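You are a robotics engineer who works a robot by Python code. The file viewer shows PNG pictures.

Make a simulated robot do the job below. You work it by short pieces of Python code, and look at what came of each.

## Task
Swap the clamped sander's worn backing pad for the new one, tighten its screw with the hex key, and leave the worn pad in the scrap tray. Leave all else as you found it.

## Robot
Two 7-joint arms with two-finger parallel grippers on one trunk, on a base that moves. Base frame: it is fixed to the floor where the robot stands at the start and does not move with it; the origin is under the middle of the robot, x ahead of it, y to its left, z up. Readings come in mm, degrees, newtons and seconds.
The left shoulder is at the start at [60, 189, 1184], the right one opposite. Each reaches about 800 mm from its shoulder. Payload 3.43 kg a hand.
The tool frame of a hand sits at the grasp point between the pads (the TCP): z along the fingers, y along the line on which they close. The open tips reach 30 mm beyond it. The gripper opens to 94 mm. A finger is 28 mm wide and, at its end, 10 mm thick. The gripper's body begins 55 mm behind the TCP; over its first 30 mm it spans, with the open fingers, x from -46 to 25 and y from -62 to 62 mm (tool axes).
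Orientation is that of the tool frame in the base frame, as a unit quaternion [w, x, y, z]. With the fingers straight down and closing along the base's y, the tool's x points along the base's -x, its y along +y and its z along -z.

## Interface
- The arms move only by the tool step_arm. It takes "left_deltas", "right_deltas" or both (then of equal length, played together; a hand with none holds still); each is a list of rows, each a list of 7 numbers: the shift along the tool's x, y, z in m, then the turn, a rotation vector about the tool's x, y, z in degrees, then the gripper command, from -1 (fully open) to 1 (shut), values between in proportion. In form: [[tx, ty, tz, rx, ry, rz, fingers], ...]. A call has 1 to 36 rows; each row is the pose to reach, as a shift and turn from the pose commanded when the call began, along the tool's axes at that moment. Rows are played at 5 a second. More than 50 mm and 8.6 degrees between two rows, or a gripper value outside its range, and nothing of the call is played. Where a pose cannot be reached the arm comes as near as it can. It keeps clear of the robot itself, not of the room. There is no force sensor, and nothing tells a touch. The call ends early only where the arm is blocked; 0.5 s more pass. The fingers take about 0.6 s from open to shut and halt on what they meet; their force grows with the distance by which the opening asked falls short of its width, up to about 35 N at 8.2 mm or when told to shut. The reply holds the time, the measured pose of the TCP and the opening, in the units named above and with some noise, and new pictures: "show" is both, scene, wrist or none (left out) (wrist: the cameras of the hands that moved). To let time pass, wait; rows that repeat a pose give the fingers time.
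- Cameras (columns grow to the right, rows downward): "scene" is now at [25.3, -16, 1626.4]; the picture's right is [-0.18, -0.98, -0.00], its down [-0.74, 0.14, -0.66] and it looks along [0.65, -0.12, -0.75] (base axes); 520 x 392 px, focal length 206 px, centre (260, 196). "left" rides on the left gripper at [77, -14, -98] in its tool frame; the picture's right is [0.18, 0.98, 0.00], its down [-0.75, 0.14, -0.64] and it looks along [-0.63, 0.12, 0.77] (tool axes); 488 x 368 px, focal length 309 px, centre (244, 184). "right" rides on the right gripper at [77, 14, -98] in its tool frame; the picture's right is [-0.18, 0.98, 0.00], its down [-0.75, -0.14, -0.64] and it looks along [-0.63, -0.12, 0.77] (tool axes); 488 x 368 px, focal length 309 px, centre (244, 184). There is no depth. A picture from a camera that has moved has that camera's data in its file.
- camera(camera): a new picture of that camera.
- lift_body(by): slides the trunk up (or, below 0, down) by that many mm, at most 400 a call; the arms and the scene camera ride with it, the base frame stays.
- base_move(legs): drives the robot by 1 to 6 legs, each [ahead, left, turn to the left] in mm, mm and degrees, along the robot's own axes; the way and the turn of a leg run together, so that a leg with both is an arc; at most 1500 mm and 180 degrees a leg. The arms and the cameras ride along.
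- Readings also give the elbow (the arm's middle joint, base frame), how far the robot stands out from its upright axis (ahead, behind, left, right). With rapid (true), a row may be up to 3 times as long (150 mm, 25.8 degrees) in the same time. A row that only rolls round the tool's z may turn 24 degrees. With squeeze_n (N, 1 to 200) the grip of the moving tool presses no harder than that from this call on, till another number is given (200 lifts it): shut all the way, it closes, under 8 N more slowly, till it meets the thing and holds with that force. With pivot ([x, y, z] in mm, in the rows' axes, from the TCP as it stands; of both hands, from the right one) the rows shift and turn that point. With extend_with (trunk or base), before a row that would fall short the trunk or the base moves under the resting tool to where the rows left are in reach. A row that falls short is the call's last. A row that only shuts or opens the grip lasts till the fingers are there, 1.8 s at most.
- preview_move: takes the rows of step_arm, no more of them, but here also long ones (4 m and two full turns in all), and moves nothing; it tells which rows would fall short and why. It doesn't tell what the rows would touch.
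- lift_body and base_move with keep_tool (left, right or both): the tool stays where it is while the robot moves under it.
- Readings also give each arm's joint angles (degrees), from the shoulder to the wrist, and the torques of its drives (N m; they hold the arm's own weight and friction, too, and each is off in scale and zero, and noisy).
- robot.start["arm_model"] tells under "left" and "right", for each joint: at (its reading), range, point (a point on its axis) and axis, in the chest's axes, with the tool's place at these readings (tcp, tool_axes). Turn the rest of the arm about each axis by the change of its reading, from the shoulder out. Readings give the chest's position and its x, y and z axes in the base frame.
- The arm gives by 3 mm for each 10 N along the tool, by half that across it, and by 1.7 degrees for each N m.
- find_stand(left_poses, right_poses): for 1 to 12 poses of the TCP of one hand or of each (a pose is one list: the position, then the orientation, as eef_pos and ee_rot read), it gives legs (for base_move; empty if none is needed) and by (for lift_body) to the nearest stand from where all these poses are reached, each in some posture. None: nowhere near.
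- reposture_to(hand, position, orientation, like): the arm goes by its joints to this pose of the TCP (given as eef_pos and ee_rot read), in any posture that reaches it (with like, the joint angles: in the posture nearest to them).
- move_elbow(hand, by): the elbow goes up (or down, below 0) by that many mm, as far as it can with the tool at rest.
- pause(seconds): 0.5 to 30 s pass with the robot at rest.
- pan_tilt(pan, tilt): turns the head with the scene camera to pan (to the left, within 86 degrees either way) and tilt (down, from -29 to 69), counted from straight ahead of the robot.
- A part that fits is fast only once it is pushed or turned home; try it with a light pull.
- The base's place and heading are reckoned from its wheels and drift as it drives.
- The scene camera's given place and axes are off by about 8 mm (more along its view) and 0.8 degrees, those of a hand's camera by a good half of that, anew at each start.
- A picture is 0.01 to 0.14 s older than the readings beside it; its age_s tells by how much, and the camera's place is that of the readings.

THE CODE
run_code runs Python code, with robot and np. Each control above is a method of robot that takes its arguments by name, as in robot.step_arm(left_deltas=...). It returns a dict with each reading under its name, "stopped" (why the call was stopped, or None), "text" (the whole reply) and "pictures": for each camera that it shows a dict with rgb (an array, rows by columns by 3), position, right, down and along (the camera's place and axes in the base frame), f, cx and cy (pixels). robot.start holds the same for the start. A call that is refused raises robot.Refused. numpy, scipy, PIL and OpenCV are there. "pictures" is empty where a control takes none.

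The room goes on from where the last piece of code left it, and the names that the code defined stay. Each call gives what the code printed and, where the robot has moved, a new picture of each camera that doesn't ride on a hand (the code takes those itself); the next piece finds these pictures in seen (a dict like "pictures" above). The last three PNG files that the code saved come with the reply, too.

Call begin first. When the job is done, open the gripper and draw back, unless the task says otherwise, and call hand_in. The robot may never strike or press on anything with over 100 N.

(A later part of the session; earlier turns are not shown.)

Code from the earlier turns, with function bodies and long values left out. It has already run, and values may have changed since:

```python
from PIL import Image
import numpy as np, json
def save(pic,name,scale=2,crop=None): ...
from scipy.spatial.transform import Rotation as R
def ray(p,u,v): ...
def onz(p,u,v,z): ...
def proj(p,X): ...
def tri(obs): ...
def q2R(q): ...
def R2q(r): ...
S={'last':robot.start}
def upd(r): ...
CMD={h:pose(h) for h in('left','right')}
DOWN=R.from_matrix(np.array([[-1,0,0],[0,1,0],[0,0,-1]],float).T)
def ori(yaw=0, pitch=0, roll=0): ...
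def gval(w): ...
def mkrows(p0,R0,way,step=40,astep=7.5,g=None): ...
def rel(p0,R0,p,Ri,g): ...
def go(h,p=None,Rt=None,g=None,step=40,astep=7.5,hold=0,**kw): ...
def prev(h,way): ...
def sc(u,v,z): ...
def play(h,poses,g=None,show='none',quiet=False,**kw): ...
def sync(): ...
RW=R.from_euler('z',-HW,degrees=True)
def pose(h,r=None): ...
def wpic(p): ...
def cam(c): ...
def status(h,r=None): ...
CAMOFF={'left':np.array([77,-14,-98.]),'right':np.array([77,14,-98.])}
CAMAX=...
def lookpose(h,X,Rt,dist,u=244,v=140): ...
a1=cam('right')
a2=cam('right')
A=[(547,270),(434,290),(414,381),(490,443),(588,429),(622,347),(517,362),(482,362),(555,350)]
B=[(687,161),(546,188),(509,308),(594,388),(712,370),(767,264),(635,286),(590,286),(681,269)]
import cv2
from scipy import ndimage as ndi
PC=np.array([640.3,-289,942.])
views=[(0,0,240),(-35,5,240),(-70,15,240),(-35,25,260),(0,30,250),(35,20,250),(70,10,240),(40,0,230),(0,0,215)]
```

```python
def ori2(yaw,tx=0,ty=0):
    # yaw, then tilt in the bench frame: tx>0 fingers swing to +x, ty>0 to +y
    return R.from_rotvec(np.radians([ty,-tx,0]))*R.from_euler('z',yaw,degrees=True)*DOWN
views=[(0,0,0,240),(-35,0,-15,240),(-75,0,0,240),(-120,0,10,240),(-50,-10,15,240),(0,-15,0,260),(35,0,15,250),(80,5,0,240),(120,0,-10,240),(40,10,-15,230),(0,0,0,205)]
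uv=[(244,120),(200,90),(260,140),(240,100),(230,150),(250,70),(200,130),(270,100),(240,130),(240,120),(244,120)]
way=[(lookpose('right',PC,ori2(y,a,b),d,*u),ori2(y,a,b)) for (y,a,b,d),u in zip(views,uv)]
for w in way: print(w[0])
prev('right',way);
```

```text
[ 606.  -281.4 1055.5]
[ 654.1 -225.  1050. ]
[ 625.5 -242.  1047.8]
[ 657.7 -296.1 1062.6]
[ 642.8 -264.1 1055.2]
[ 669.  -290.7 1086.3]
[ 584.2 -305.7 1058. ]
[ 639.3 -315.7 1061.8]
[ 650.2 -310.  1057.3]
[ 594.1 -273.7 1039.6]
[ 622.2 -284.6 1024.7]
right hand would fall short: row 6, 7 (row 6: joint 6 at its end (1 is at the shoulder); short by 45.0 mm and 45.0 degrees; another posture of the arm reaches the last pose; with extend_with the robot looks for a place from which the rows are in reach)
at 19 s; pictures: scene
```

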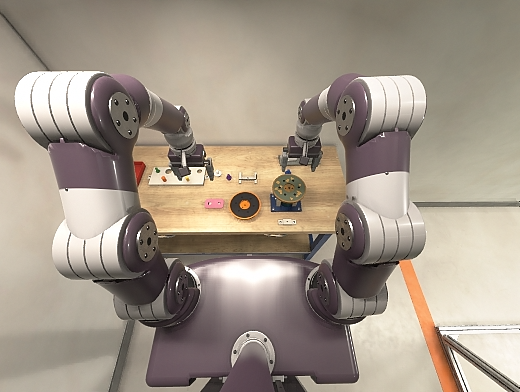

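```python
views=[(0,0,0,240),(-35,0,-15,240),(-75,0,0,240),(-120,0,10,240),(-50,0,15,240),(0,0,0,280),(35,0,15,250),(80,5,0,240),(120,0,-10,240),(40,10,-15,230),(0,0,0,205)]
way=[(lookpose('right',PC,ori2(y,a,b),d,*u),ori2(y,a,b)) for (y,a,b,d),u in zip(views,uv)]
prev('right',way)
go('left',[520,110,1130],ori())
CR=[]
for p,Rt in way:
    r=go('right',p,Rt)
    if S['fail']: break
    upd(robot.pause(seconds=0.5))
    CR.append(cam('right'))
def sheet(pics,name,cols=4,scale=1):
    w,h=pics[0]['rgb'].shape[1],pics[0]['rgb'].shape[0]
    rows=(len(pics)+cols-1)//cols
    im=Image.new('RGB',(w*cols,h*rows))
    for i,p in enumerate(pics): im.paste(Image.fromarray(p['rgb'].astype(np.uint8)),((i%cols)*w,(i//cols)*h))
    im.resize((int(im.width*scale),int(im.height*scale)),Image.LANCZOS).save(name)
sheet(CR,'sh.png')
save(CR[-1],'r.png',6,(170,50,330,190))
```

```text
every row is in reach
left t 20.1 pos [ 516.2  109.8 1129.9] err [-3.8 -0.2 -0.1] rerr [-0.3  0.  -0.3] w 94.0 J [9.9, 10.2, 23.1, 112.1, 0.4, 34.7, -10.4] stop None
right t 21.3 pos [ 604.8 -280.3 1057.8] err [-1.1  1.2  2.3] rerr [0.  0.1 0. ] w 93.9 J [-5.8, 31.2, 23.8, 90.9, 0.0, 34.1, 5.8] stop None
right t 23.6 pos [ 653.  -224.3 1050.2] err [-1.1  0.7  0.2] rerr [-0.1 -0.2 -0.4] w 93.9 J [-18.2, 44.9, 18.7, 72.7, -18.8, 49.9, 66.5] stop None
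right t 25.7 pos [ 625.3 -242.  1048.8] err [-0.2 -0.1  1. ] rerr [ 0.  -0.3 -0.1] w 93.9 J [-10.6, 35.0, 24.6, 83.2, -0.1, 36.8, 85.8] stop None
right t 28.2 pos [ 657.3 -296.5 1061.9] err [-0.4 -0.4 -0.7] rerr [ 0.1  0.  -0.2] w 93.9 J [1.3, 38.7, 21.2, 77.9, 14.9, 43.3, 108.0] stop None
right t 31.1 pos [ 623.6 -264.3 1054.7] err [-0.3 -0.4  0.7] rerr [-0.1 -0.1 -0.1] w 93.9 J [-0.8, 31.3, 29.9, 82.2, 24.1, 38.6, 31.6] stop None
right t 33.4 pos [ 622.6 -289.2 1107.3] err [-1.5  0.6 -0.4] rerr [-0.1  0.   0.3] w 93.9 J [-4.4, 25.1, 27.0, 83.3, -0.1, 44.3, 4.3] stop None
right t 35.5 pos [ 585.6 -304.6 1058.8] err [1.5 1.1 0.8] rerr [ 0.  -0.3  0. ] w 93.9 J [5.2, 22.6, 37.0, 87.6, 25.7, 36.7, -61.5] stop None
right t 37.8 pos [ 637.9 -316.3 1062.9] err [-1.4 -0.6  1.1] rerr [ 0.  -0.1 -0.1] w 93.9 J [-0.9, 27.1, 33.9, 80.1, -0.1, 33.7, -79.0] stop None
right t 40.4 pos [ 649.6 -310.5 1059.1] err [-0.6 -0.5  1.8] rerr [ 0.1  0.2 -0. ] w 93.9 J [-5.9, 34.9, 29.1, 73.4, -14.0, 44.5, -104.0] stop None
right t 43.5 pos [ 591.1 -274.  1041. ] err [-2.9 -0.3  1.4] rerr [-0.2 -0.4 -0.1] w 93.9 J [-15.6, 15.9, 52.1, 80.4, -36.0, 30.5, 7.0] stop None
right t 45.7 pos [ 620.9 -285.6 1026.3] err [-1.4 -1.   1.6] rerr [-0.3  0.3 -0.3] w 93.9 J [-5.1, 28.7, 42.5, 71.8, -0.3, 37.2, 5.6] stop None
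at 46 s; pictures: scene, sh.png, r.png
```

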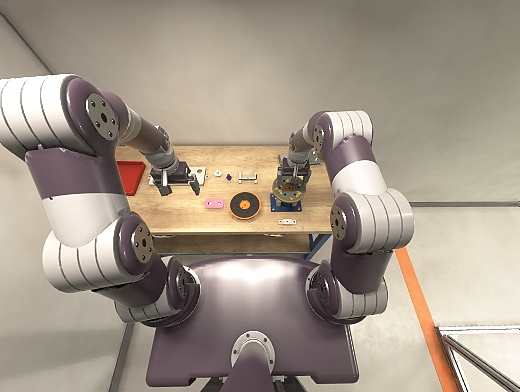

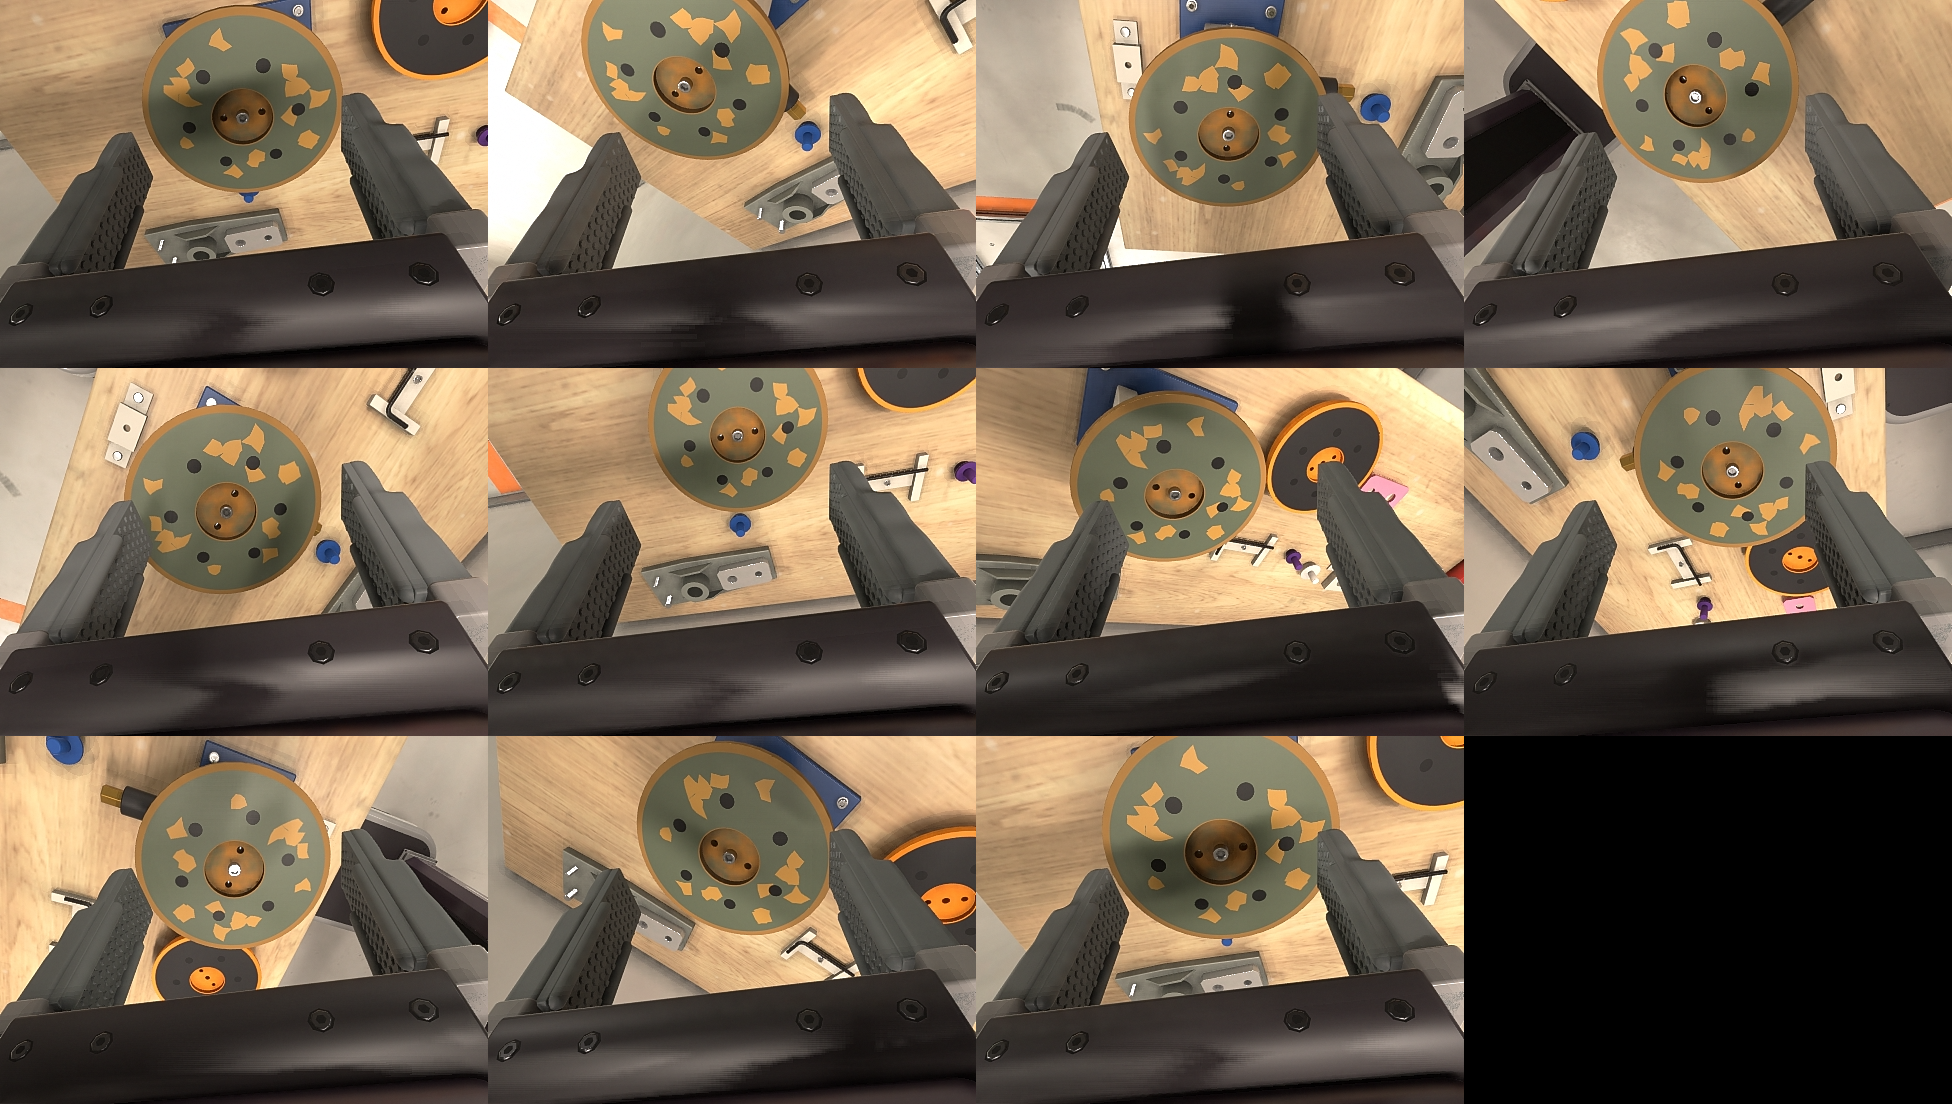

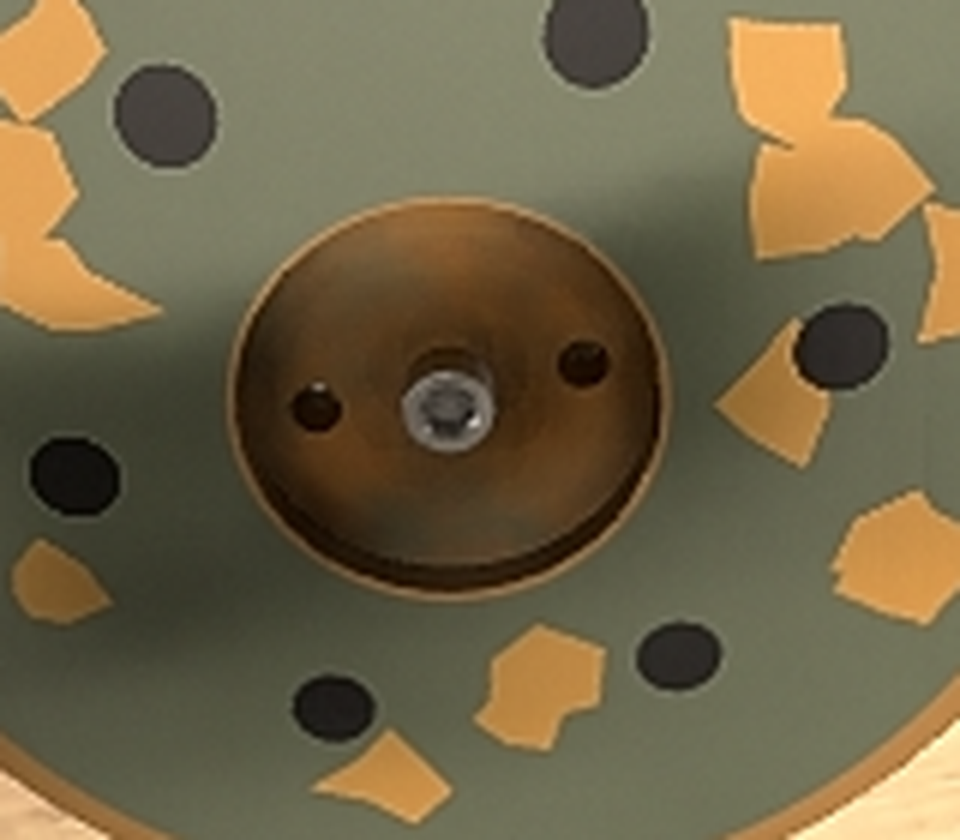

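```python
from scipy.optimize import least_squares
def blob(p,uv,rad):
    im=p['rgb'].astype(float); u,v=uv; n=int(rad*2.2)+2
    u0,v0=int(round(u)),int(round(v))
    if u0-n<0 or v0-n<0 or u0+n>=im.shape[1] or v0+n>=im.shape[0]: return None
    G=im[v0-n:v0+n+1,u0-n:u0+n+1,1]
    Gs=ndi.gaussian_filter(G,1.5)
    yy,xx=np.mgrid[-n:n+1,-n:n+1]
    k=np.argmin(np.where(np.hypot(xx,yy)<rad*1.1,Gs,1e9)); cy,cx=np.unravel_index(k,G.shape)
    cx-=n;cy-=n
    for it in range(4):
        rr=np.hypot(xx-cx,yy-cy)
        lo=np.median(G[rr<rad*0.45]); hi=np.percentile(G[(rr>rad*1.25)&(rr<rad*1.7)],25)
        if hi-lo<12: return None
        w=np.clip(((hi-G)/(hi-lo)-0.25)/0.5,0,1)*(rr<rad*1.45)
        cx,cy=(w*xx).sum()/w.sum(),(w*yy).sum()/w.sum()
    return np.array([u0+cx+0.5,v0+cy+0.5]),w.sum()
HOLES=np.array([[PC[0]+42*np.cos(a),PC[1]+42*np.sin(a),PC[2]] for a in np.radians([30,90,150,210,270,330])])
def detect(pics,P):
    obs=[]
    for i,p in enumerate(pics):
        for j,X in enumerate(P):
            uv=proj(p,X); z=(X-p['position'])@p['along']; rad=5*309/z
            b=blob(p,uv,rad)
            if b is not None: obs.append((i,j,b[0],b[1]/(np.pi*rad**2),b[0]-uv))
    return obs
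obsR=detect(CR,HOLES)
for i in range(len(CR)):
    print(i,[(j,np.round(d,1).tolist(),round(a,2)) for ii,j,_,a,d in obsR if ii==i])
for p in CR[:3]:
    t,Rr=p['tcp']; print(Rr.inv().apply(p['position']-t),np.round(Rr.inv().apply([p['right'],p['down'],p['along']])*1000))
```

```text
0 [(0, [-0.4, 1.5], np.float64(0.85)), (1, [-0.3, 1.4], np.float64(0.93)), (2, [-0.5, 1.4], np.float64(1.01)), (3, [-0.7, 1.3], np.float64(0.99)), (4, [-0.7, 1.2], np.float64(0.9)), (5, [-0.7, 1.3], np.float64(0.83))]
1 [(0, [1.0, -0.5], np.float64(0.84)), (1, [1.0, -1.1], np.float64(0.97)), (2, [0.5, -1.2], np.float64(1.0)), (3, [0.3, -0.7], np.float64(0.86)), (4, [0.5, -0.2], np.float64(0.78)), (5, [0.6, -0.2], np.float64(0.76))]
2 [(0, [-1.9, -1.8], np.float64(0.94)), (1, [-2.6, -2.4], np.float64(1.01)), (2, [-3.0, -1.7], np.float64(0.96)), (3, [-2.7, -1.0], np.float64(0.85)), (4, [-2.2, -0.6], np.float64(0.83)), (5, [-1.8, -0.9], np.float64(0.83))]
3 [(0, [-5.3, -3.8], np.float64(1.12)), (1, [-5.4, -3.7], np.float64(1.07)), (2, [-4.9, -3.1], np.float64(0.99)), (3, [-4.4, -2.6], np.float64(0.93)), (4, [-4.4, -2.8], np.float64(0.95)), (5, [-4.6, -3.3], np.float64(1.04))]
4 [(0, [-1.7, -1.8], np.float64(0.95)), (1, [-1.9, -2.4], np.float64(1.03)), (2, [-2.3, -2.7], np.float64(1.04)), (3, [-2.5, -2.1], np.float64(0.99)), (4, [-2.3, -1.6], np.float64(0.92)), (5, [-1.9, -1.4], np.float64(0.87))]
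5 [(0, [0.9, 1.9], np.float64(0.95)), (1, [1.1, 2.0], np.float64(1.03)), (3, [1.0, 2.3], np.float64(1.11)), (4, [0.8, 2.2], np.float64(0.99)), (5, [0.8, 1.9], np.float64(0.93))]
6 [(0, [0.6, 1.7], np.float64(0.76)), (1, [0.6, 1.9], np.float64(0.77)), (2, [0.6, 2.1], np.float64(0.89)), (3, [0.9, 2.4], np.float64(0.96)), (4, [0.9, 2.0], np.float64(0.92)), (5, [0.7, 1.7], np.float64(0.81))]
7 [(0, [-3.6, 1.9], np.float64(0.85)), (1, [-3.6, 2.1], np.float64(0.83)), (2, [-4.0, 2.4], np.float64(0.93)), (3, [-4.5, 2.7], np.float64(1.03)), (4, [-4.3, 2.5], np.float64(1.04)), (5, [-3.8, 2.2], np.float64(0.94))]
8 [(0, [-5.0, 4.8], np.float64(0.93)), (1, [-4.7, 4.5], np.float64(0.87)), (2, [-5.1, 4.4], np.float64(0.89)), (3, [-5.5, 4.9], np.float64(0.96)), (4, [-5.8, 5.4], np.float64(1.03)), (5, [-5.4, 5.5], np.float64(1.03))]
9 [(0, [-0.8, 2.4], np.float64(0.76)), (1, [-0.8, 2.7], np.float64(0.81)), (2, [-1.0, 3.3], np.float64(0.94)), (3, [-1.0, 3.4], np.float64(0.95)), (4, [-0.8, 2.9], np.float64(0.86)), (5, [-0.7, 2.6], np.float64(0.77))]
10 [(0, [0.7, 0.4], np.float64(0.83)), (1, [0.8, 0.3], np.float64(0.93)), (2, [0.9, 0.1], np.float64(1.05)), (3, [0.6, 0.2], np.float64(1.01)), (4, [0.6, 0.3], np.float64(0.9)), (5, [0.6, 0.4], np.float64(0.8))]
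[ 74.5  12.7 -96.6] [[-186.  983.    1.]
 [-753. -142. -642.]
 [-631. -120.  766.]]
[ 73.9  15.6 -97.1] [[-183.  983.   -1.]
 [-754. -141. -642.]
 [-631. -117.  767.]]
[ 75.1  16.4 -98.1] [[-184.  983.    1.]
 [-754. -140. -642.]
 [-631. -119.  767.]]
at 46 s; pictures: none, as the robot has not moved
```

```python
def camRT(p): return np.array(p['position'],float),R.from_matrix(np.array([p['right'],p['down'],p['along']]).T)
RC={h:R.from_matrix(CAMAX[h].T) for h in CAMAX}
def fit(poses,obs,P0,verbose=True,freef=False):
    def res(x):
        dt,dr=x[:3],R.from_rotvec(x[3:6]); f=308.9*(1+x[6]*freef); k1=x[7]*freef; P=x[8:].reshape(-1,3); out=[]
        for i,j,uv,*_ in obs:
            c,Rc=poses[i]; c2=c+Rc.apply(dt); R2=Rc*dr
            X=R2.inv().apply(P[j]-c2); n=X[:2]/X[2]; n=n*(1+k1*(n@n))
            out+=list(n*f+[244,184]-uv)
        return np.array(out+[x[6]*1,x[7]*1])
    s=least_squares(res,np.r_[np.zeros(8),P0.ravel()])
    e=s.fun[:-2].reshape(-1,2)
    if verbose:
        print('rms',np.sqrt((e**2).mean()).round(2),'dt',s.x[:3],'dr',np.degrees(s.x[3:6]).round(2).tolist(),'f,k',s.x[6:8].round(4).tolist(),'centre',s.x[8:].reshape(-1,3).mean(0))
        print('  per view',[np.round(np.mean([e[k] for k,o in enumerate(obs) if o[0]==i],0),1).tolist() for i in range(len(poses))])
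    return s
def fromtool(h,t,Rt): return t+Rt.apply(CAMOFF[h]),Rt*RC[h]
s1=fit([camRT(p) for p in CR],obsR,HOLES)
s2=fit([fromtool('right',*p['tcp']) for p in CR],obsR,HOLES)
s3=fit([fromtool('right',*w) for w in way],obsR,HOLES)
s4=fit([camRT(p) for p in CR],obsR,HOLES,freef=True)
print(s1.x[8:].reshape(-1,3))
for p,w in zip(CR,way):
    c,Rc=camRT(p); Rt=Rc*RC['right'].inv(); t=c-Rt.apply(CAMOFF['right'])
    print('cam-derived tcp - cmd',t-w[0],'reading - cmd',p['tcp'][0]-w[0], np.degrees((Rt*w[1].inv()).as_rotvec()).round(2).tolist())
```

```text
rms 0.75 dt [ 3.1  2.4 -1.1] dr [0.69, -0.08, -0.17] f,k [0.0, -0.0] centre [ 641.  -286.4  941.3]
  per view [[0.7, -0.5], [-0.6, -0.2], [0.1, -1.0], [0.1, 0.9], [1.0, 0.0], [-0.6, -0.2], [-0.9, -0.0], [0.6, 1.9], [0.0, -1.4], [0.2, 0.3], [-0.6, 0.1]]
rms 0.56 dt [ 7.6 -2.4  2.5] dr [-0.17, -1.09, 0.28] f,k [0.0, -0.0] centre [ 638.9 -285.3  940.5]
  per view [[-0.4, -0.2], [0.3, 0.4], [0.5, -0.2], [-0.5, 0.2], [-0.5, -0.1], [-0.2, 0.7], [0.1, -0.7], [0.9, -1.1], [-0.5, 0.2], [-0.4, 0.9], [0.6, -0.0]]
rms 0.71 dt [-0.7 -2.3 -3.8] dr [-0.64, 1.15, -0.7] f,k [-0.0, -0.0] centre [ 639.  -285.5  942.2]
  per view [[0.6, -0.4], [1.1, -1.1], [0.7, 0.3], [-0.1, 0.2], [-1.0, 0.3], [-0.6, -0.4], [0.7, 1.3], [-0.5, 0.5], [0.4, 0.1], [-0.8, -0.5], [-0.6, -0.2]]
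rms 0.75 dt [3.  1.9 0.6] dr [0.57, -0.08, -0.16] f,k [-0.008, -0.001] centre [ 641.  -286.4  941.3]
  per view [[0.7, -0.5], [-0.6, -0.2], [0.1, -1.0], [0.1, 0.9], [1.0, 0.0], [-0.6, -0.1], [-0.9, -0.0], [0.6, 1.9], [0.0, -1.4], [0.2, 0.3], [-0.6, 0.1]]
[[ 677.7 -265.1  941.2]
 [ 640.9 -243.9  941.4]
 [ 604.2 -265.2  941.5]
 [ 604.3 -307.7  941.5]
 [ 641.  -328.9  941.3]
 [ 677.7 -307.6  941.2]]
cam-derived tcp - cmd [ 1.7 -0.2  1. ] reading - cmd [-0.9  1.2  2.3] [0.06, 0.02, -0.09]
cam-derived tcp - cmd [ 2.6  0.2 -0.6] reading - cmd [-1.1  0.7  0.2] [0.11, -0.35, -0.16]
cam-derived tcp - cmd [ 2.9 -0.9  1.2] reading - cmd [0.  0.4 1. ] [-0.13, -0.27, 0.1]
cam-derived tcp - cmd [ 2.1 -1.4 -1.1] reading - cmd [-0.4 -0.5 -0.8] [0.01, -0.1, -0.07]
cam-derived tcp - cmd [ 1.2 -1.   0.4] reading - cmd [ 0.1 -0.6  0.7] [-0.3, -0.28, -0.39]
cam-derived tcp - cmd [2.  0.3 0.2] reading - cmd [-1.3  0.7 -0.5] [-0.11, -0.21, 0.01]
cam-derived tcp - cmd [2.8 1.7 0.3] reading - cmd [1.6 1.2 1. ] [0.05, -0.07, -0.18]
cam-derived tcp - cmd [ 1.2 -2.9  0.8] reading - cmd [-0.2 -0.6  1.6] [0.1, 0.03, -0.26]
cam-derived tcp - cmd [ 0.9 -0.6  1.2] reading - cmd [-0.6 -0.6  1.8] [0.15, 0.29, 0.03]
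cam-derived tcp - cmd [ 0.2 -0.9  0.5] reading - cmd [-2.8  0.   1.5] [-0.08, -0.22, -0.11]
cam-derived tcp - cmd [ 0.9 -0.3  0.1] reading - cmd [-1.5 -0.9  1.7] [-0.1, 0.04, -0.14]
at 46 s; pictures: none, as the robot has not moved
```

```python
for p,w in zip(CR,way): p['cmd']=w
def cam(c):
    r=robot.camera(camera=c); p=wpic(r['pictures'][c]); p['cam']=c
    if c!='scene': p['tcp']=pose(c); p['cmd']=CMD[c]
    return p
PC=np.array([640,-286,941.3])
go('right',[560,-330,1120],ori()); go('right',[500,-520,1120],ori())
viewsL=[(0,0,0,240),(-40,0,-20,240),(-85,0,-10,240),(-130,0,-10,240),(-60,10,-20,240),(-20,0,0,290),(25,5,-15,250),(70,5,0,240),(20,10,-25,230),(0,0,0,205)]
uvL=[(244,120),(220,90),(260,140),(240,100),(230,150),(250,70),(230,130),(270,100),(240,130),(244,120)]
wayL=[(lookpose('left',PC,ori2(y,a,b),d,*u),ori2(y,a,b)) for (y,a,b,d),u in zip(viewsL,uvL)]
for w in wayL: print(w[0])
prev('left',[([600,-150,1120],ori())]+wayL);
```

```text
right t 47.5 pos [ 558.3 -327.7 1122.7] err [-1.7  2.3  2.7] rerr [-0.1  0.  -0.1] w 93.9 J [0.8, 5.5, 42.9, 89.6, -0.2, 42.0, -0.6] stop None
right t 49.1 pos [ 498.1 -522.  1122.5] err [-1.9 -2.   2.5] rerr [-0.  -0.2 -0.1] w 93.9 J [33.3, 5.5, 42.3, 90.6, 0.1, 41.4, -33.4] stop None
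[ 605.7 -293.6 1054.8]
[ 634.9 -223.5 1048.8]
[ 614.2 -225.7 1038. ]
[ 652.4 -247.2 1056.4]
[ 596.5 -207.4 1014.3]
[ 620.  -289.4 1116.4]
[ 586.1 -274.2 1056.3]
[ 646.3 -310.7 1061.6]
[ 590.3 -260.1 1033.3]
[ 621.9 -290.4 1024. ]
left hand would fall short: row 7, 8, 9 (row 7: joint 6 at its end (1 is at the shoulder); short by 16.0 mm and 5.0 degrees; another posture of the arm reaches the last pose; with extend_with the robot looks for a place from which the rows are in reach)
at 49 s; pictures: scene
```

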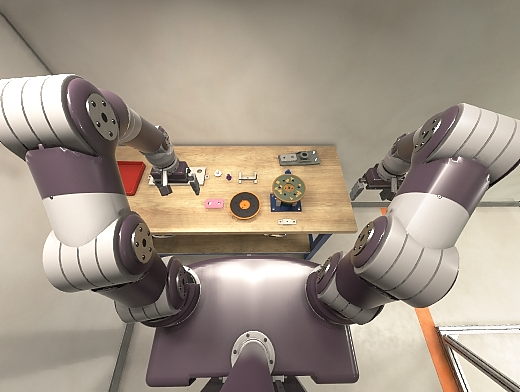

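```python
viewsL[5]=(-20,10,-15,290); viewsL[7]=(70,10,-10,240); viewsL[4]=(-60,10,-20,255)
wayL=[(lookpose('left',PC,ori2(y,a,b),d,*u),ori2(y,a,b)) for (y,a,b,d),u in zip(viewsL,uvL)]
r=prev('left',[([600,-150,1110],ori())]+wayL)
CL=[]
if 'every row' in r['text']:
    go('left',[600,-150,1110],ori())
    for p,Rt in wayL:
        r=go('left',p,Rt)
        if S['fail']: break
        upd(robot.pause(seconds=0.5))
        CL.append(cam('left'))
    sheet(CL,'sh.png')
```

```text
every row is in reach
left t 51.1 pos [ 596.9 -150.1 1109.3] err [-3.1 -0.1 -0.7] rerr [ 0.   0.1 -0.2] w 94.0 J [-26.8, 33.8, 16.1, 83.8, 0.2, 46.4, 26.5] stop None
left t 52.8 pos [ 605.9 -293.1 1054.4] err [ 0.2  0.5 -0.4] rerr [-0.1  0.1 -0.2] w 94.0 J [-40.1, 60.0, 5.3, 59.3, 0.2, 55.4, 39.8] stop None
left t 55.7 pos [ 634.3 -221.9 1051.1] err [-0.7  1.7  2.3] rerr [-0.   0.1 -0.1] w 94.0 J [-25.1, 47.1, 16.8, 72.8, 30.1, 38.4, -38.2] stop None
left t 58.1 pos [ 614.6 -223.9 1040.5] err [0.4 1.8 2.5] rerr [-0.  -0.  -0.2] w 94.0 J [-30.1, 46.7, 18.1, 71.9, 13.9, 38.9, -65.6] stop None
left t 60.1 pos [ 653.4 -246.3 1057. ] err [1.  0.9 0.6] rerr [ 0.   0.2 -0.4] w 94.0 J [-30.1, 54.7, 12.9, 58.6, 11.7, 49.3, -107.5] stop None
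left t 63.3 pos [ 591.3 -194.4 1025.3] err [1.6 2.7 2.5] rerr [-0.1  0.2 -0.2] w 94.0 J [-26.3, 31.9, 35.3, 84.3, 52.7, 16.9, -83.1] stop None
left t 65.4 pos [ 590.5 -244.2 1107.5] err [0.3 0.5 2.3] rerr [ 0.2  0.1 -0. ] w 94.0 J [-34.2, 37.5, 7.2, 94.6, 16.2, 24.7, 0.3] stop None
left t 67.8 pos [ 585.8 -272.7 1059.3] err [-0.3  1.6  3. ] rerr [-0.2  0.1 -0. ] w 94.0 J [-36.1, 47.5, 6.1, 87.3, 20.6, 27.6, 43.7] stop None
left t 69.8 pos [ 636.  -288.3 1065.4] err [0.5 1.2 1.3] rerr [0.1 0.2 0.1] w 94.0 J [-37.1, 55.9, 0.5, 75.2, 3.5, 34.5, 104.5] stop None
left t 72.2 pos [ 590.8 -261.8 1034.4] err [ 0.5 -1.7  1.1] rerr [-0.2  0.  -0.2] w 94.0 J [-32.1, 38.8, 27.2, 83.0, 62.2, 17.8, -6.0] stop None
left t 74.3 pos [ 622.6 -290.  1023.9] err [ 0.7  0.4 -0.1] rerr [-0.1  0.2 -0.2] w 94.0 J [-38.7, 69.8, -2.8, 58.5, 0.2, 54.5, 38.4] stop None
at 75 s; pictures: scene, sh.png
```

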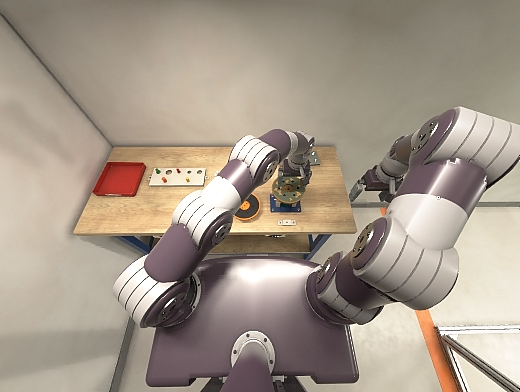

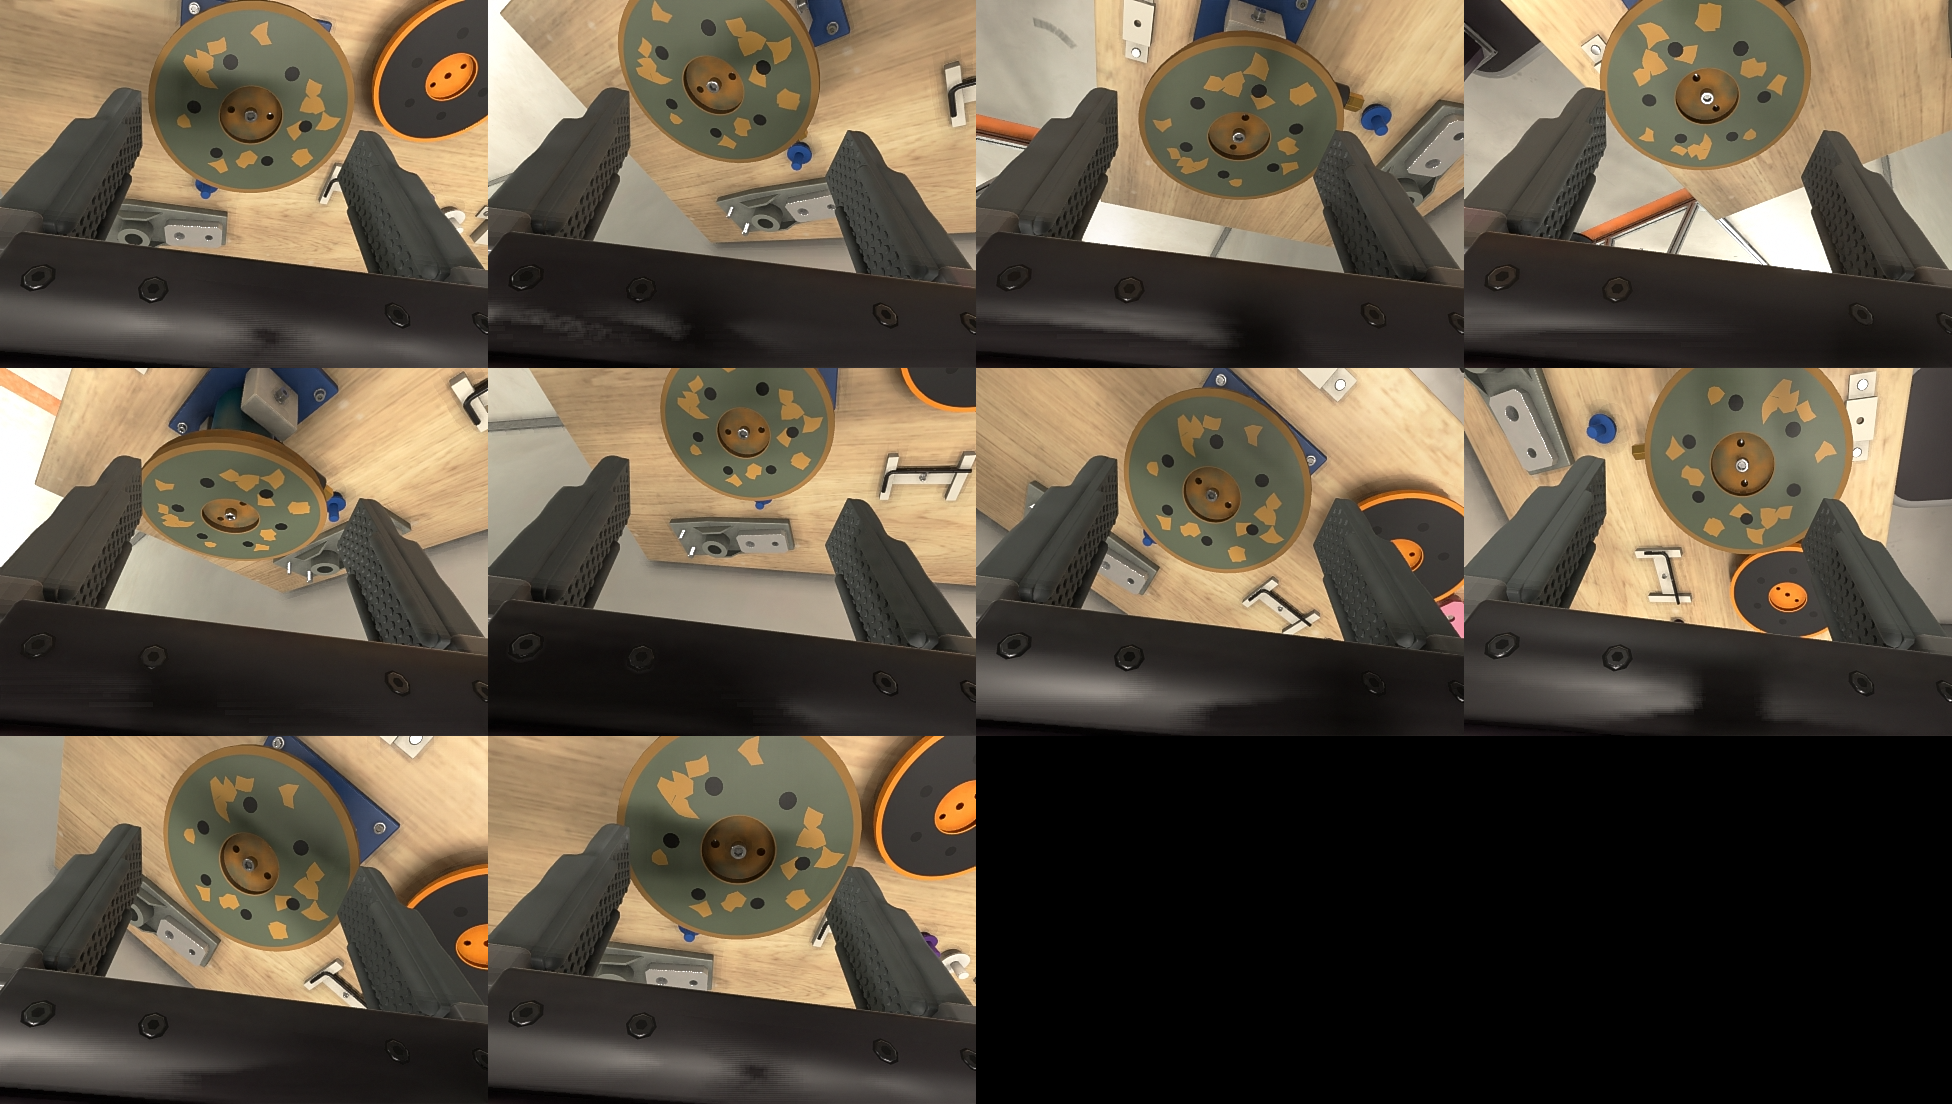

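```python
HOLES=np.array([[PC[0]+42.4*np.cos(a),PC[1]+42.4*np.sin(a),PC[2]] for a in np.radians([30,90,150,210,270,330])])
obsL=detect(CL,HOLES)
for i in range(len(CL)):
    print(i,[(j,np.round(d,1).tolist()) for ii,j,_,a,d in obsL if ii==i])
def camtool(p):
    h=p['cam']; c,Rc=camRT(p); Rt=Rc*RC[h].inv(); return c-Rt.apply(CAMOFF[h]),Rt
def prior(p,mode):
    a=camtool(p); b=p['tcp']
    if mode=='cam': return a
    if mode=='read': return b
    if mode=='cmd': return p['cmd']
    return (a[0]+b[0])/2, R.concatenate([a[1],b[1]]).mean()
def BA(sets,mode='avg',sp=0.9,sr=0.15):
    n=sum(len(s[1]) for s in sets)
    pri=[[prior(p,mode) for p in s[1]] for s in sets]
    def res(x):
        out=[]; C=x[:3]; rad=x[3]; ang=x[4]
        P=np.array([C+rad*np.array([np.cos(a+ang),np.sin(a+ang),0]) for a in np.radians([30,90,150,210,270,330])])
        k=5
        for (h,pics,obs),pr_ in zip(sets,pri):
            dt=x[k:k+3]; dr=x[k+3:k+6]; off=x[k+6:k+9]; k+=9
            out+=list(dt/3)+list(np.degrees(dr)/0.35)+list(off/1.0)
            for i,p in enumerate(pics):
                e=x[k:k+6];k+=6
                out+=list(e[:3]/sp)+list(np.degrees(e[3:])/sr)
                t,Rt=pr_[i]; t=t+e[:3]+off; Rt=R.from_rotvec(e[3:])*Rt
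                c=t+Rt.apply(CAMOFF[h]+dt); Rc=Rt*RC[h]*R.from_rotvec(dr)
                oo=[o for o in obs if o[0]==i]
                X=Rc.inv().apply(P[[o[1] for o in oo]]-c)
                out+=list(((X[:,:2]/X[:,2:]*308.9+[244,184]-np.array([o[2] for o in oo]))/0.12).ravel())
        return np.array(out)
    x0=np.r_[PC,42.4,0,np.zeros(9*len(sets)+6*n)]
    s=least_squares(res,x0,loss='soft_l1',f_scale=2,x_scale='jac')
    cov=np.linalg.inv(s.jac.T@s.jac); sd=np.sqrt(np.diag(cov))
    print(mode,'cost',round(s.cost,1),'centre',s.x[:3],'r',s.x[3].round(2),'ang',np.degrees(s.x[4]).round(2),'sd',sd[:3])
    k=5;out={}
    for h,pics,obs in sets:
        print('  ',h,'dt',s.x[k:k+3],'+-',sd[k:k+3],'dr',np.degrees(s.x[k+3:k+6]).round(2).tolist(),np.degrees(sd[k+3:k+6]).round(2).tolist(),'off',s.x[k+6:k+9])
        out[h]=(s.x[k:k+3],s.x[k+3:k+6]); e=s.x[k+9:k+9+6*len(pics)].reshape(-1,6); print('    e std',e[:,:3].std(0).round(2).tolist(),np.degrees(e[:,3:].std(0)).round(2).tolist())
        k+=9+6*len(pics)
    return out,s
sets=[('right',CR,obsR),('left',CL,obsL)]
res_={m:BA(sets,m) for m in('cam','read','cmd','avg')}
```

```text
0 [(0, [3.4, 0.6]), (1, [4.8, -0.1]), (2, [5.1, -1.5]), (3, [3.8, -2.0]), (4, [2.6, -1.1]), (5, [2.6, 0.2])]
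1 [(0, [3.3, -0.1]), (1, [4.1, -1.8]), (2, [3.1, -2.8]), (3, [1.8, -1.9]), (4, [1.6, -0.5]), (5, [2.2, 0.3])]
2 [(0, [4.4, -0.7]), (1, [4.0, -2.4]), (2, [2.2, -2.0]), (3, [1.5, -0.4]), (4, [2.1, 0.6]), (5, [3.2, 0.5])]
3 [(0, [4.3, -0.2]), (1, [2.6, -0.7]), (2, [1.5, 0.7]), (3, [1.9, 2.0]), (4, [3.0, 2.3]), (5, [4.3, 1.5])]
4 [(0, [3.6, 1.8]), (1, [3.9, 0.7]), (2, [2.6, 0.3]), (3, [1.5, 1.0]), (4, [1.8, 1.8]), (5, [2.6, 2.2])]
5 [(0, [3.3, 1.1]), (1, [4.3, 0.4]), (2, [4.1, -0.6]), (3, [3.0, -0.5]), (4, [2.3, 0.4]), (5, [2.5, 1.1])]
6 [(0, [1.9, 1.1]), (1, [3.1, 0.9]), (2, [3.7, -0.2]), (3, [3.0, -1.3]), (4, [1.8, -0.8]), (5, [1.4, 0.4])]
7 [(0, [3.3, 1.6]), (1, [4.1, 2.2]), (2, [5.4, 1.8]), (3, [5.8, 0.4]), (4, [4.9, -0.3]), (5, [3.6, 0.5])]
8 [(0, [4.0, 2.5]), (1, [5.7, 2.3]), (2, [6.5, 0.5]), (3, [5.0, -0.6]), (4, [3.4, 0.1]), (5, [3.0, 1.5])]
9 [(0, [3.9, 1.1]), (1, [5.8, -0.1]), (2, [6.2, -2.5]), (3, [3.9, -3.3]), (4, [2.1, -1.5]), (5, [2.4, 0.5])]
cam cost 33.4 centre [ 640.3 -285.9  941.5] r 42.52 ang -0.1 sd [0.8 0.8 1.4]
   right dt [ 0.5  3.  -1.3] +- [0.8 0.6 1.5] dr [0.12, -0.07, 0.03] [0.07, 0.13, 0.14] off [-0.6  0.4  0.2]
    e std [0.37, 0.64, 0.38] [0.06, 0.04, 0.06]
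   left dt [-4.1 -0.9  2.7] +- [0.8 0.6 1.7] dr [0.56, -0.12, -0.17] [0.08, 0.13, 0.13] off [ 0.6 -0.4 -0.2]
    e std [0.27, 0.45, 0.58] [0.05, 0.06, 0.05]
read cost 34.9 centre [ 639.  -285.3  942. ] r 42.21 ang -0.08 sd [0.8 0.8 1.4]
   right dt [-0.4  3.   0.5] +- [0.8 0.6 1.6] dr [0.07, 0.02, 0.11] [0.07, 0.13, 0.14] off [0.3 0.2 0.3]
    e std [0.45, 0.37, 0.63] [0.05, 0.04, 0.05]
   left dt [-5.3 -1.2  3.2] +- [0.8 0.6 1.7] dr [0.51, -0.18, -0.25] [0.08, 0.13, 0.13] off [-0.3 -0.2 -0.3]
    e std [0.34, 0.4, 0.61] [0.07, 0.06, 0.08]
cmd cost 44.7 centre [ 638.9 -285.5  941.5] r 42.22 ang 0.12 sd [0.8 0.8 1.4]
   right dt [ 0.1  3.3 -0.1] +- [0.8 0.6 1.6] dr [0.0, 0.04, -0.0] [0.08, 0.13, 0.14] off [-0.3 -0.2  0.1]
    e std [0.71, 0.6, 0.49] [0.07, 0.08, 0.08]
   left dt [-5.  -1.5  1.9] +- [0.8 0.6 1.7] dr [0.56, -0.17, -0.34] [0.08, 0.13, 0.13] off [ 0.3  0.2 -0.1]
    e std [0.56, 0.98, 0.58] [0.05, 0.06, 0.06]
avg cost 28.2 centre [ 639.7 -285.6  941.7] r 42.37 ang -0.09 sd [0.8 0.8 1.3]
   right dt [ 0.1  3.  -0.4] +- [0.8 0.5 1.5] dr [0.1, -0.03, 0.07] [0.07, 0.13, 0.14] off [-0.2  0.3  0.2]
    e std [0.23, 0.33, 0.45] [0.05, 0.04, 0.05]
   left dt [-4.7 -1.   2.9] +- [0.8 0.6 1.6] dr [0.53, -0.15, -0.21] [0.08, 0.13, 0.13] off [ 0.2 -0.3 -0.2]
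    e std [0.27, 0.27, 0.36] [0.05, 0.05, 0.06]
at 75 s; pictures: none, as the robot has not moved
```

```python
EXT=res_['avg'][0]
PC=np.array([639.7,-285.6,941.7])
def fix(p):
    h=p['cam']
    if 'raw' not in p: p['raw']={k:p[k] for k in('position','right','down','along')}
    q=dict(p); q.update(p['raw'])
    t,Rt=prior(q,'avg'); p['T']=(t,Rt); setcam(p,t,Rt); return p
def setcam(p,t,Rt):
    h=p['cam']; dt,dr=EXT[h]
    p['position']=t+Rt.apply(CAMOFF[h]+dt); M=(Rt*RC[h]*R.from_rotvec(dr)).as_matrix()
    p['right'],p['down'],p['along']=M[:,0],M[:,1],M[:,2]; return p
def cam(c):
    r=robot.camera(camera=c); p=wpic(r['pictures'][c]); p['cam']=c
    if c!='scene': p['tcp']=pose(c); p['cmd']=CMD[c]; fix(p)
    return p
for p in CR+CL: fix(p)
def toolcam(p):
    q={k:p[k] for k in('rgb','f','cx','cy','cam')}; return setcam(q,np.zeros(3),R.identity())
AM=robot.start['arm_model']
def chest():
    r=S['last']; return RW.apply(r['chest position']),RW*R.from_matrix(np.array(r['chest axes']).T)
def fk(h,q,ch=None):
    m=AM[h]; c,Rc=ch or chest(); M=Rc.as_matrix(); t=np.array(c,float); pts=[];axs=[]
    for i in range(7):
        a=np.array(m['axis'][i]); a/=np.linalg.norm(a); p=np.array(m['point'][i])
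        pts.append(M@p+t); axs.append(M@a)
        Ri=R.from_rotvec(a*np.radians(q[i]-m['at'][i])).as_matrix()
        t=t+M@(p-Ri@p); M=M@Ri
    return M@np.array(m['tcp'])+t,R.from_matrix(M@np.array(m['tool_axes']).T),np.array(pts),np.array(axs)
def ik(h,p,Rt,q0,ch=None,w=0.02):
    rg=np.array(AM[h]['range']); q0=np.clip(np.array(q0,float),rg[:,0]+.01,rg[:,1]-.01)
    def f(q):
        t,Rr,_,_=fk(h,q,ch); return np.r_[t-p,np.degrees((Rr*Rt.inv()).as_rotvec())*3,(q-q0)*w]
    s=least_squares(f,q0,bounds=(rg[:,0],rg[:,1])); return s.x,np.linalg.norm(s.fun[:6])
def J(h): return np.array(S['last'][h+'_joint angles'])
for h in('left','right'):
    t,Rr,pts,_=fk(h,J(h)); print(t,pose(h)[0]); print(pts)
def frame(z,y=None,x=None):
    z=np.array(z,float);z/=np.linalg.norm(z)
    if y is not None:
        y=np.array(y,float);y-=z*(y@z);y/=np.linalg.norm(y);x=np.cross(y,z)
    else:
        x=np.array(x,float);x-=z*(x@z);x/=np.linalg.norm(x);y=np.cross(z,x)
    return R.from_matrix(np.array([x,y,z]).T)
def iks(h,p,Rt,ch=None):
    out=[]
    for q5,q6 in((0,40),(0,-40),(90,-40),(-90,-40),(90,40),(-90,40)):
        for q7 in(-100,0,100):
            q,e=ik(h,np.array(p,float),Rt,[0,30,30,90,q5,q6,q7],ch)
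            if e<1.5 and not any(np.abs(q-o)[4:].max()<40 for o in out): out.append(q)
    return out
# measure key, new pad, holder in existing views
print('key',tri([(CL[5],882-488,496-368),(CL[7],1668-1464,600-368)]))
go('left',[600,-200,1100],ori())
go('left',[660,-75,960],ori(0,0))
upd(robot.pause(seconds=0.5)); k1=cam('left'); save(k1,'k1.png',3)
```

```text
[ 621.8 -289.7 1025.2] [ 622.5 -290.  1023.8]
[[ 194.    53.6 1174.9]
 [ 194.1   53.6 1274.9]
 [ 310.2  -39.5 1330. ]
 [ 434.9 -139.4 1360.2]
 [ 505.5 -196.  1337.7]
 [ 622.  -289.3 1230.2]
 [ 621.9 -289.5 1160.2]]
[ 495.  -521.7 1121.9] [ 496.3 -521.3 1121.7]
[[ 194.  -324.  1174.4]
 [ 194.  -324.1 1274.4]
 [ 204.3 -331.1 1432.7]
 [ 324.5 -410.  1508.5]
 [ 393.7 -455.5 1465.8]
 [ 494.5 -521.6 1326.9]
 [ 494.6 -521.6 1256.9]]
key (array([ 721. , -159.8,  935.7]), [7.0, 7.0])
left t 76.1 pos [ 601.  -199.3 1101.9] err [1.  0.7 1.9] rerr [-0.2  0.1 -0.2] w 94.0 J [-31.8, 45.7, 2.9, 84.0, 0.3, 47.3, 31.5] stop None
left t 78.0 pos [660.4 -75.7 961. ] err [ 0.4 -0.7  1. ] rerr [-0.1  0.2 -0.2] w 94.0 J [-15.4, 62.3, 8.0, 75.2, 0.3, 34.4, 15.0] stop None
at 79 s; pictures: scene, k1.png
```

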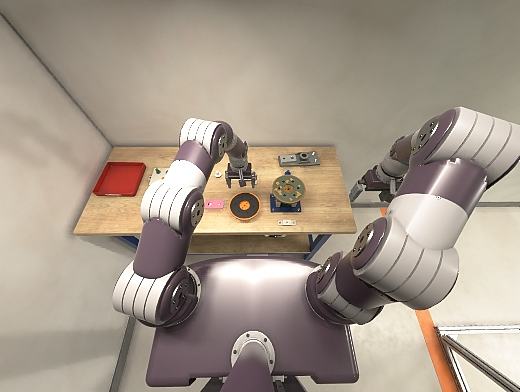

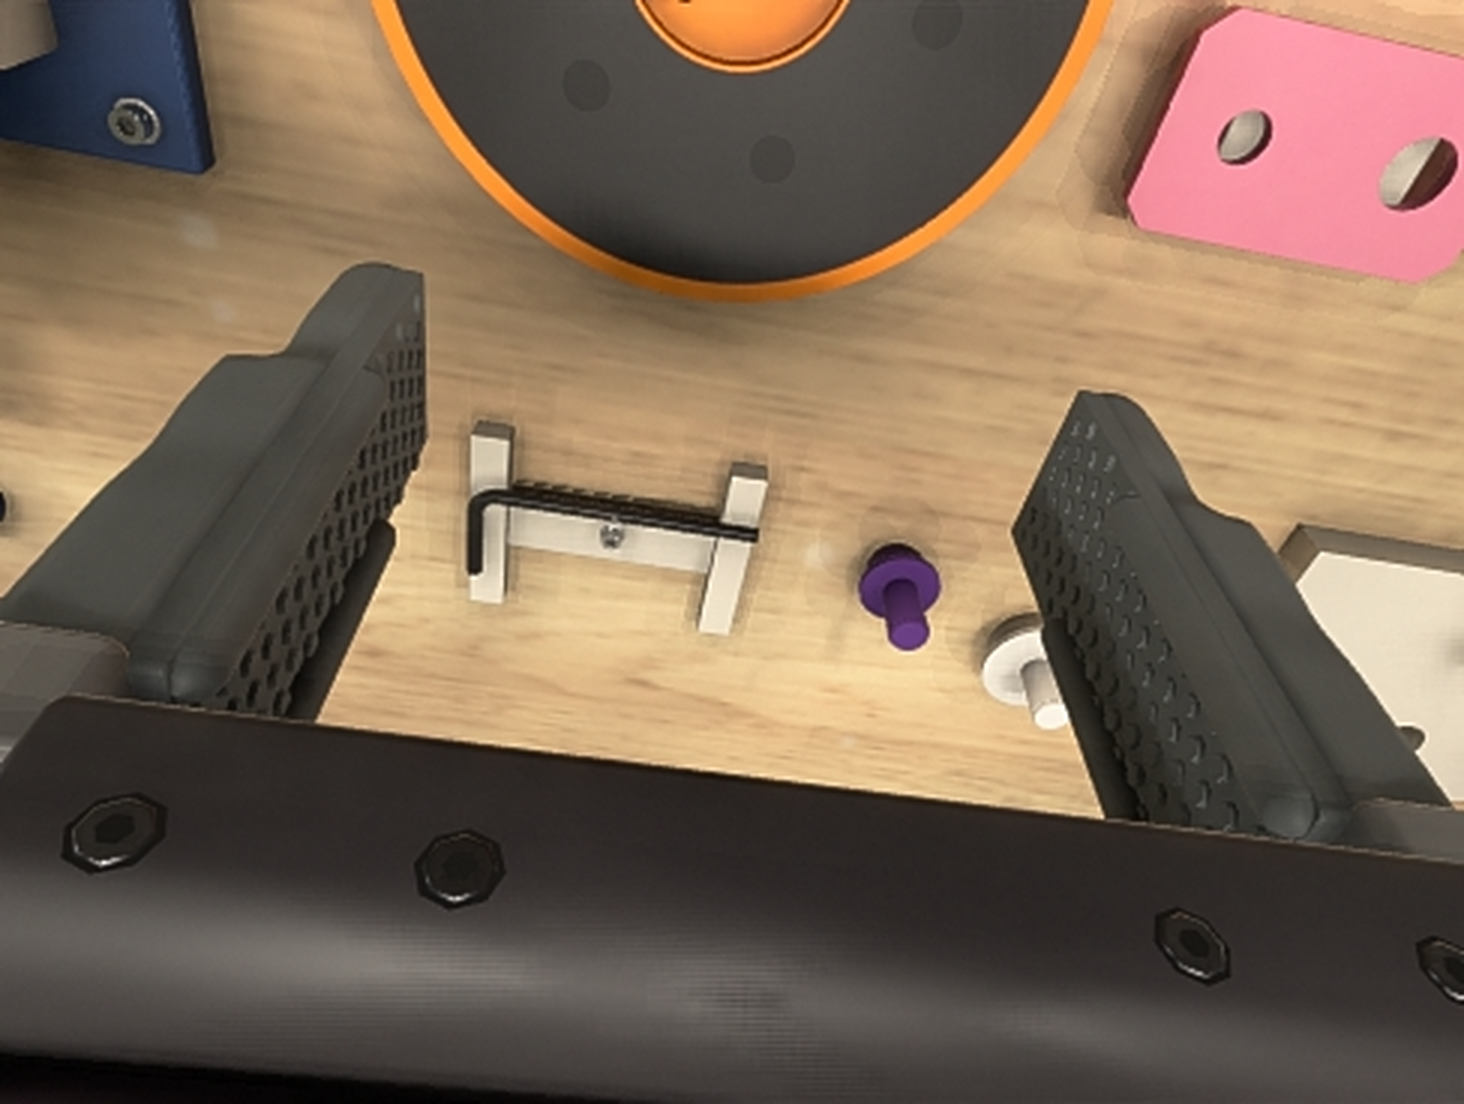

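```python
KC=np.array([772,-85,822.])
w1=(lookpose('left',KC,ori2(-90,10,0),190,244,130),ori2(-90,10,0)); w2=(lookpose('left',KC,ori2(0,0,0),190,244,130),ori2(0,0,0))
print(w1[0],w2[0]); r=prev('left',[w2,w1])
if 'every row' in r['text']:
    go('left',*w2); upd(robot.pause(seconds=0.5)); k2=cam('left'); save(k2,'k2.png',6,(140,50,360,210))
    go('left',*w1); upd(robot.pause(seconds=0.5)); k3=cam('left'); save(k3,'k3.png',6,(140,50,360,210))
```

```text
[756.5 -68.8 886.9] [755.8 -89.  888.6]
left hand would fall short: row 1, 2 (row 1: joint 6 at its end (1 is at the shoulder); short by 27.0 mm and 0.0 degrees; another posture of the arm reaches the last pose; with extend_with the robot looks for a place from which the rows are in reach)
at 79 s; pictures: scene
```

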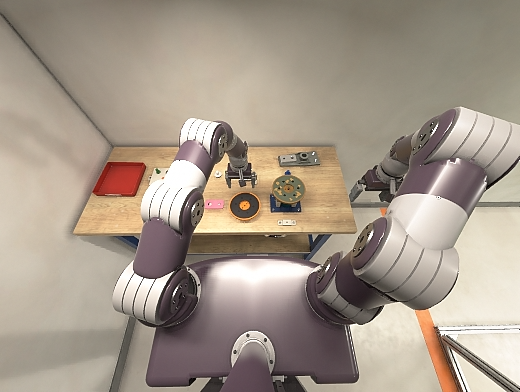

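```python
def crop(p,name,X,half=50,scale=8):
    uv=proj(p,X); u0,v0=int(uv[0]-half),int(uv[1]-half)
    im=Image.fromarray(p['rgb'].astype(np.uint8)).crop((u0,v0,u0+2*half,v0+2*half)).resize((2*half*scale,)*2,Image.LANCZOS)
    if name: im.save(name)
    return im,(u0,v0)
def ortho(p,c,z,half=60,ppm=5,grid=10):
    # top view at height z: picture right = -y, picture up = +x
    n=int(2*half*ppm); a=(np.arange(n)+0.5)/ppm-half
    Y,X=np.meshgrid(c[1]-a,c[0]-a); uv=proj(p,np.stack([X,Y,np.full_like(X,z)],-1))-0.5
    im=cv2.remap(p['rgb'].astype(np.uint8),uv[...,0].astype(np.float32),uv[...,1].astype(np.float32),cv2.INTER_CUBIC)
    if grid:
        for k in np.arange(-(half//grid)*grid,half+1,grid):
            i=int(round((k+half)*ppm))
            for k2 in np.arange(-(half//grid)*grid,half+1,grid):
                j=int(round((k2+half)*ppm)); cv2.circle(im,(i,j),2 if (k==0 and k2==0) else 1,(255,0,0) if (k==0 or k2==0) else (0,200,255),-1)
    return im
def tile(ims,name,cols=3):
    h=max(i.shape[0] for i in ims); w=max(i.shape[1] for i in ims); rows=(len(ims)+cols-1)//cols
    o=np.zeros((h*rows,w*cols,3),np.uint8)
    for k,i in enumerate(ims): o[(k//cols)*h:(k//cols)*h+i.shape[0],(k%cols)*w:(k%cols)*w+i.shape[1]]=i
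    Image.fromarray(o).save(name)
print('newpad hole',tri([(CL[0],447.5,75.5),(CL[7],1787.5-1464,596-368),(CR[8],207,979-736),(CR[7],1799-1464,557-368)]))
print('rest screw',tri([(k1,612/3,536/3),(CL[7],1664-1464,577-368),(CL[5],922-488,476-368)]))
print('holder',tri([(CR[2],1128-976,65),(CR[4],127,428-368),(CL[7],1861-1464,420-368),(CL[2],1137-976,23)]))
print('blue screw',tri([(k1,131/3,123/3),(CL[8],379,828-736),(CL[4],320,395-368)]))
tile([ortho(p,[775,-85],820,60,5) for p in (k1,CL[5],CL[6],CL[7],CR[4],CR[7])],'o.png')
```

```text
newpad hole (array([610.2, -83.1, 835. ]), [1.0, 2.0, 1.1, 2.3])
rest screw (array([787.9, -95.9, 809.2]), [0.3, 1.7, 2.0])
holder (array([ 533.1, -285.4,  807.9]), [0.9, 1.0, 0.7, 1.2])
blue screw (array([ 640.2, -213.5,  840.7]), [26.6, 47.2, 20.8])
at 79 s; pictures: o.png
```

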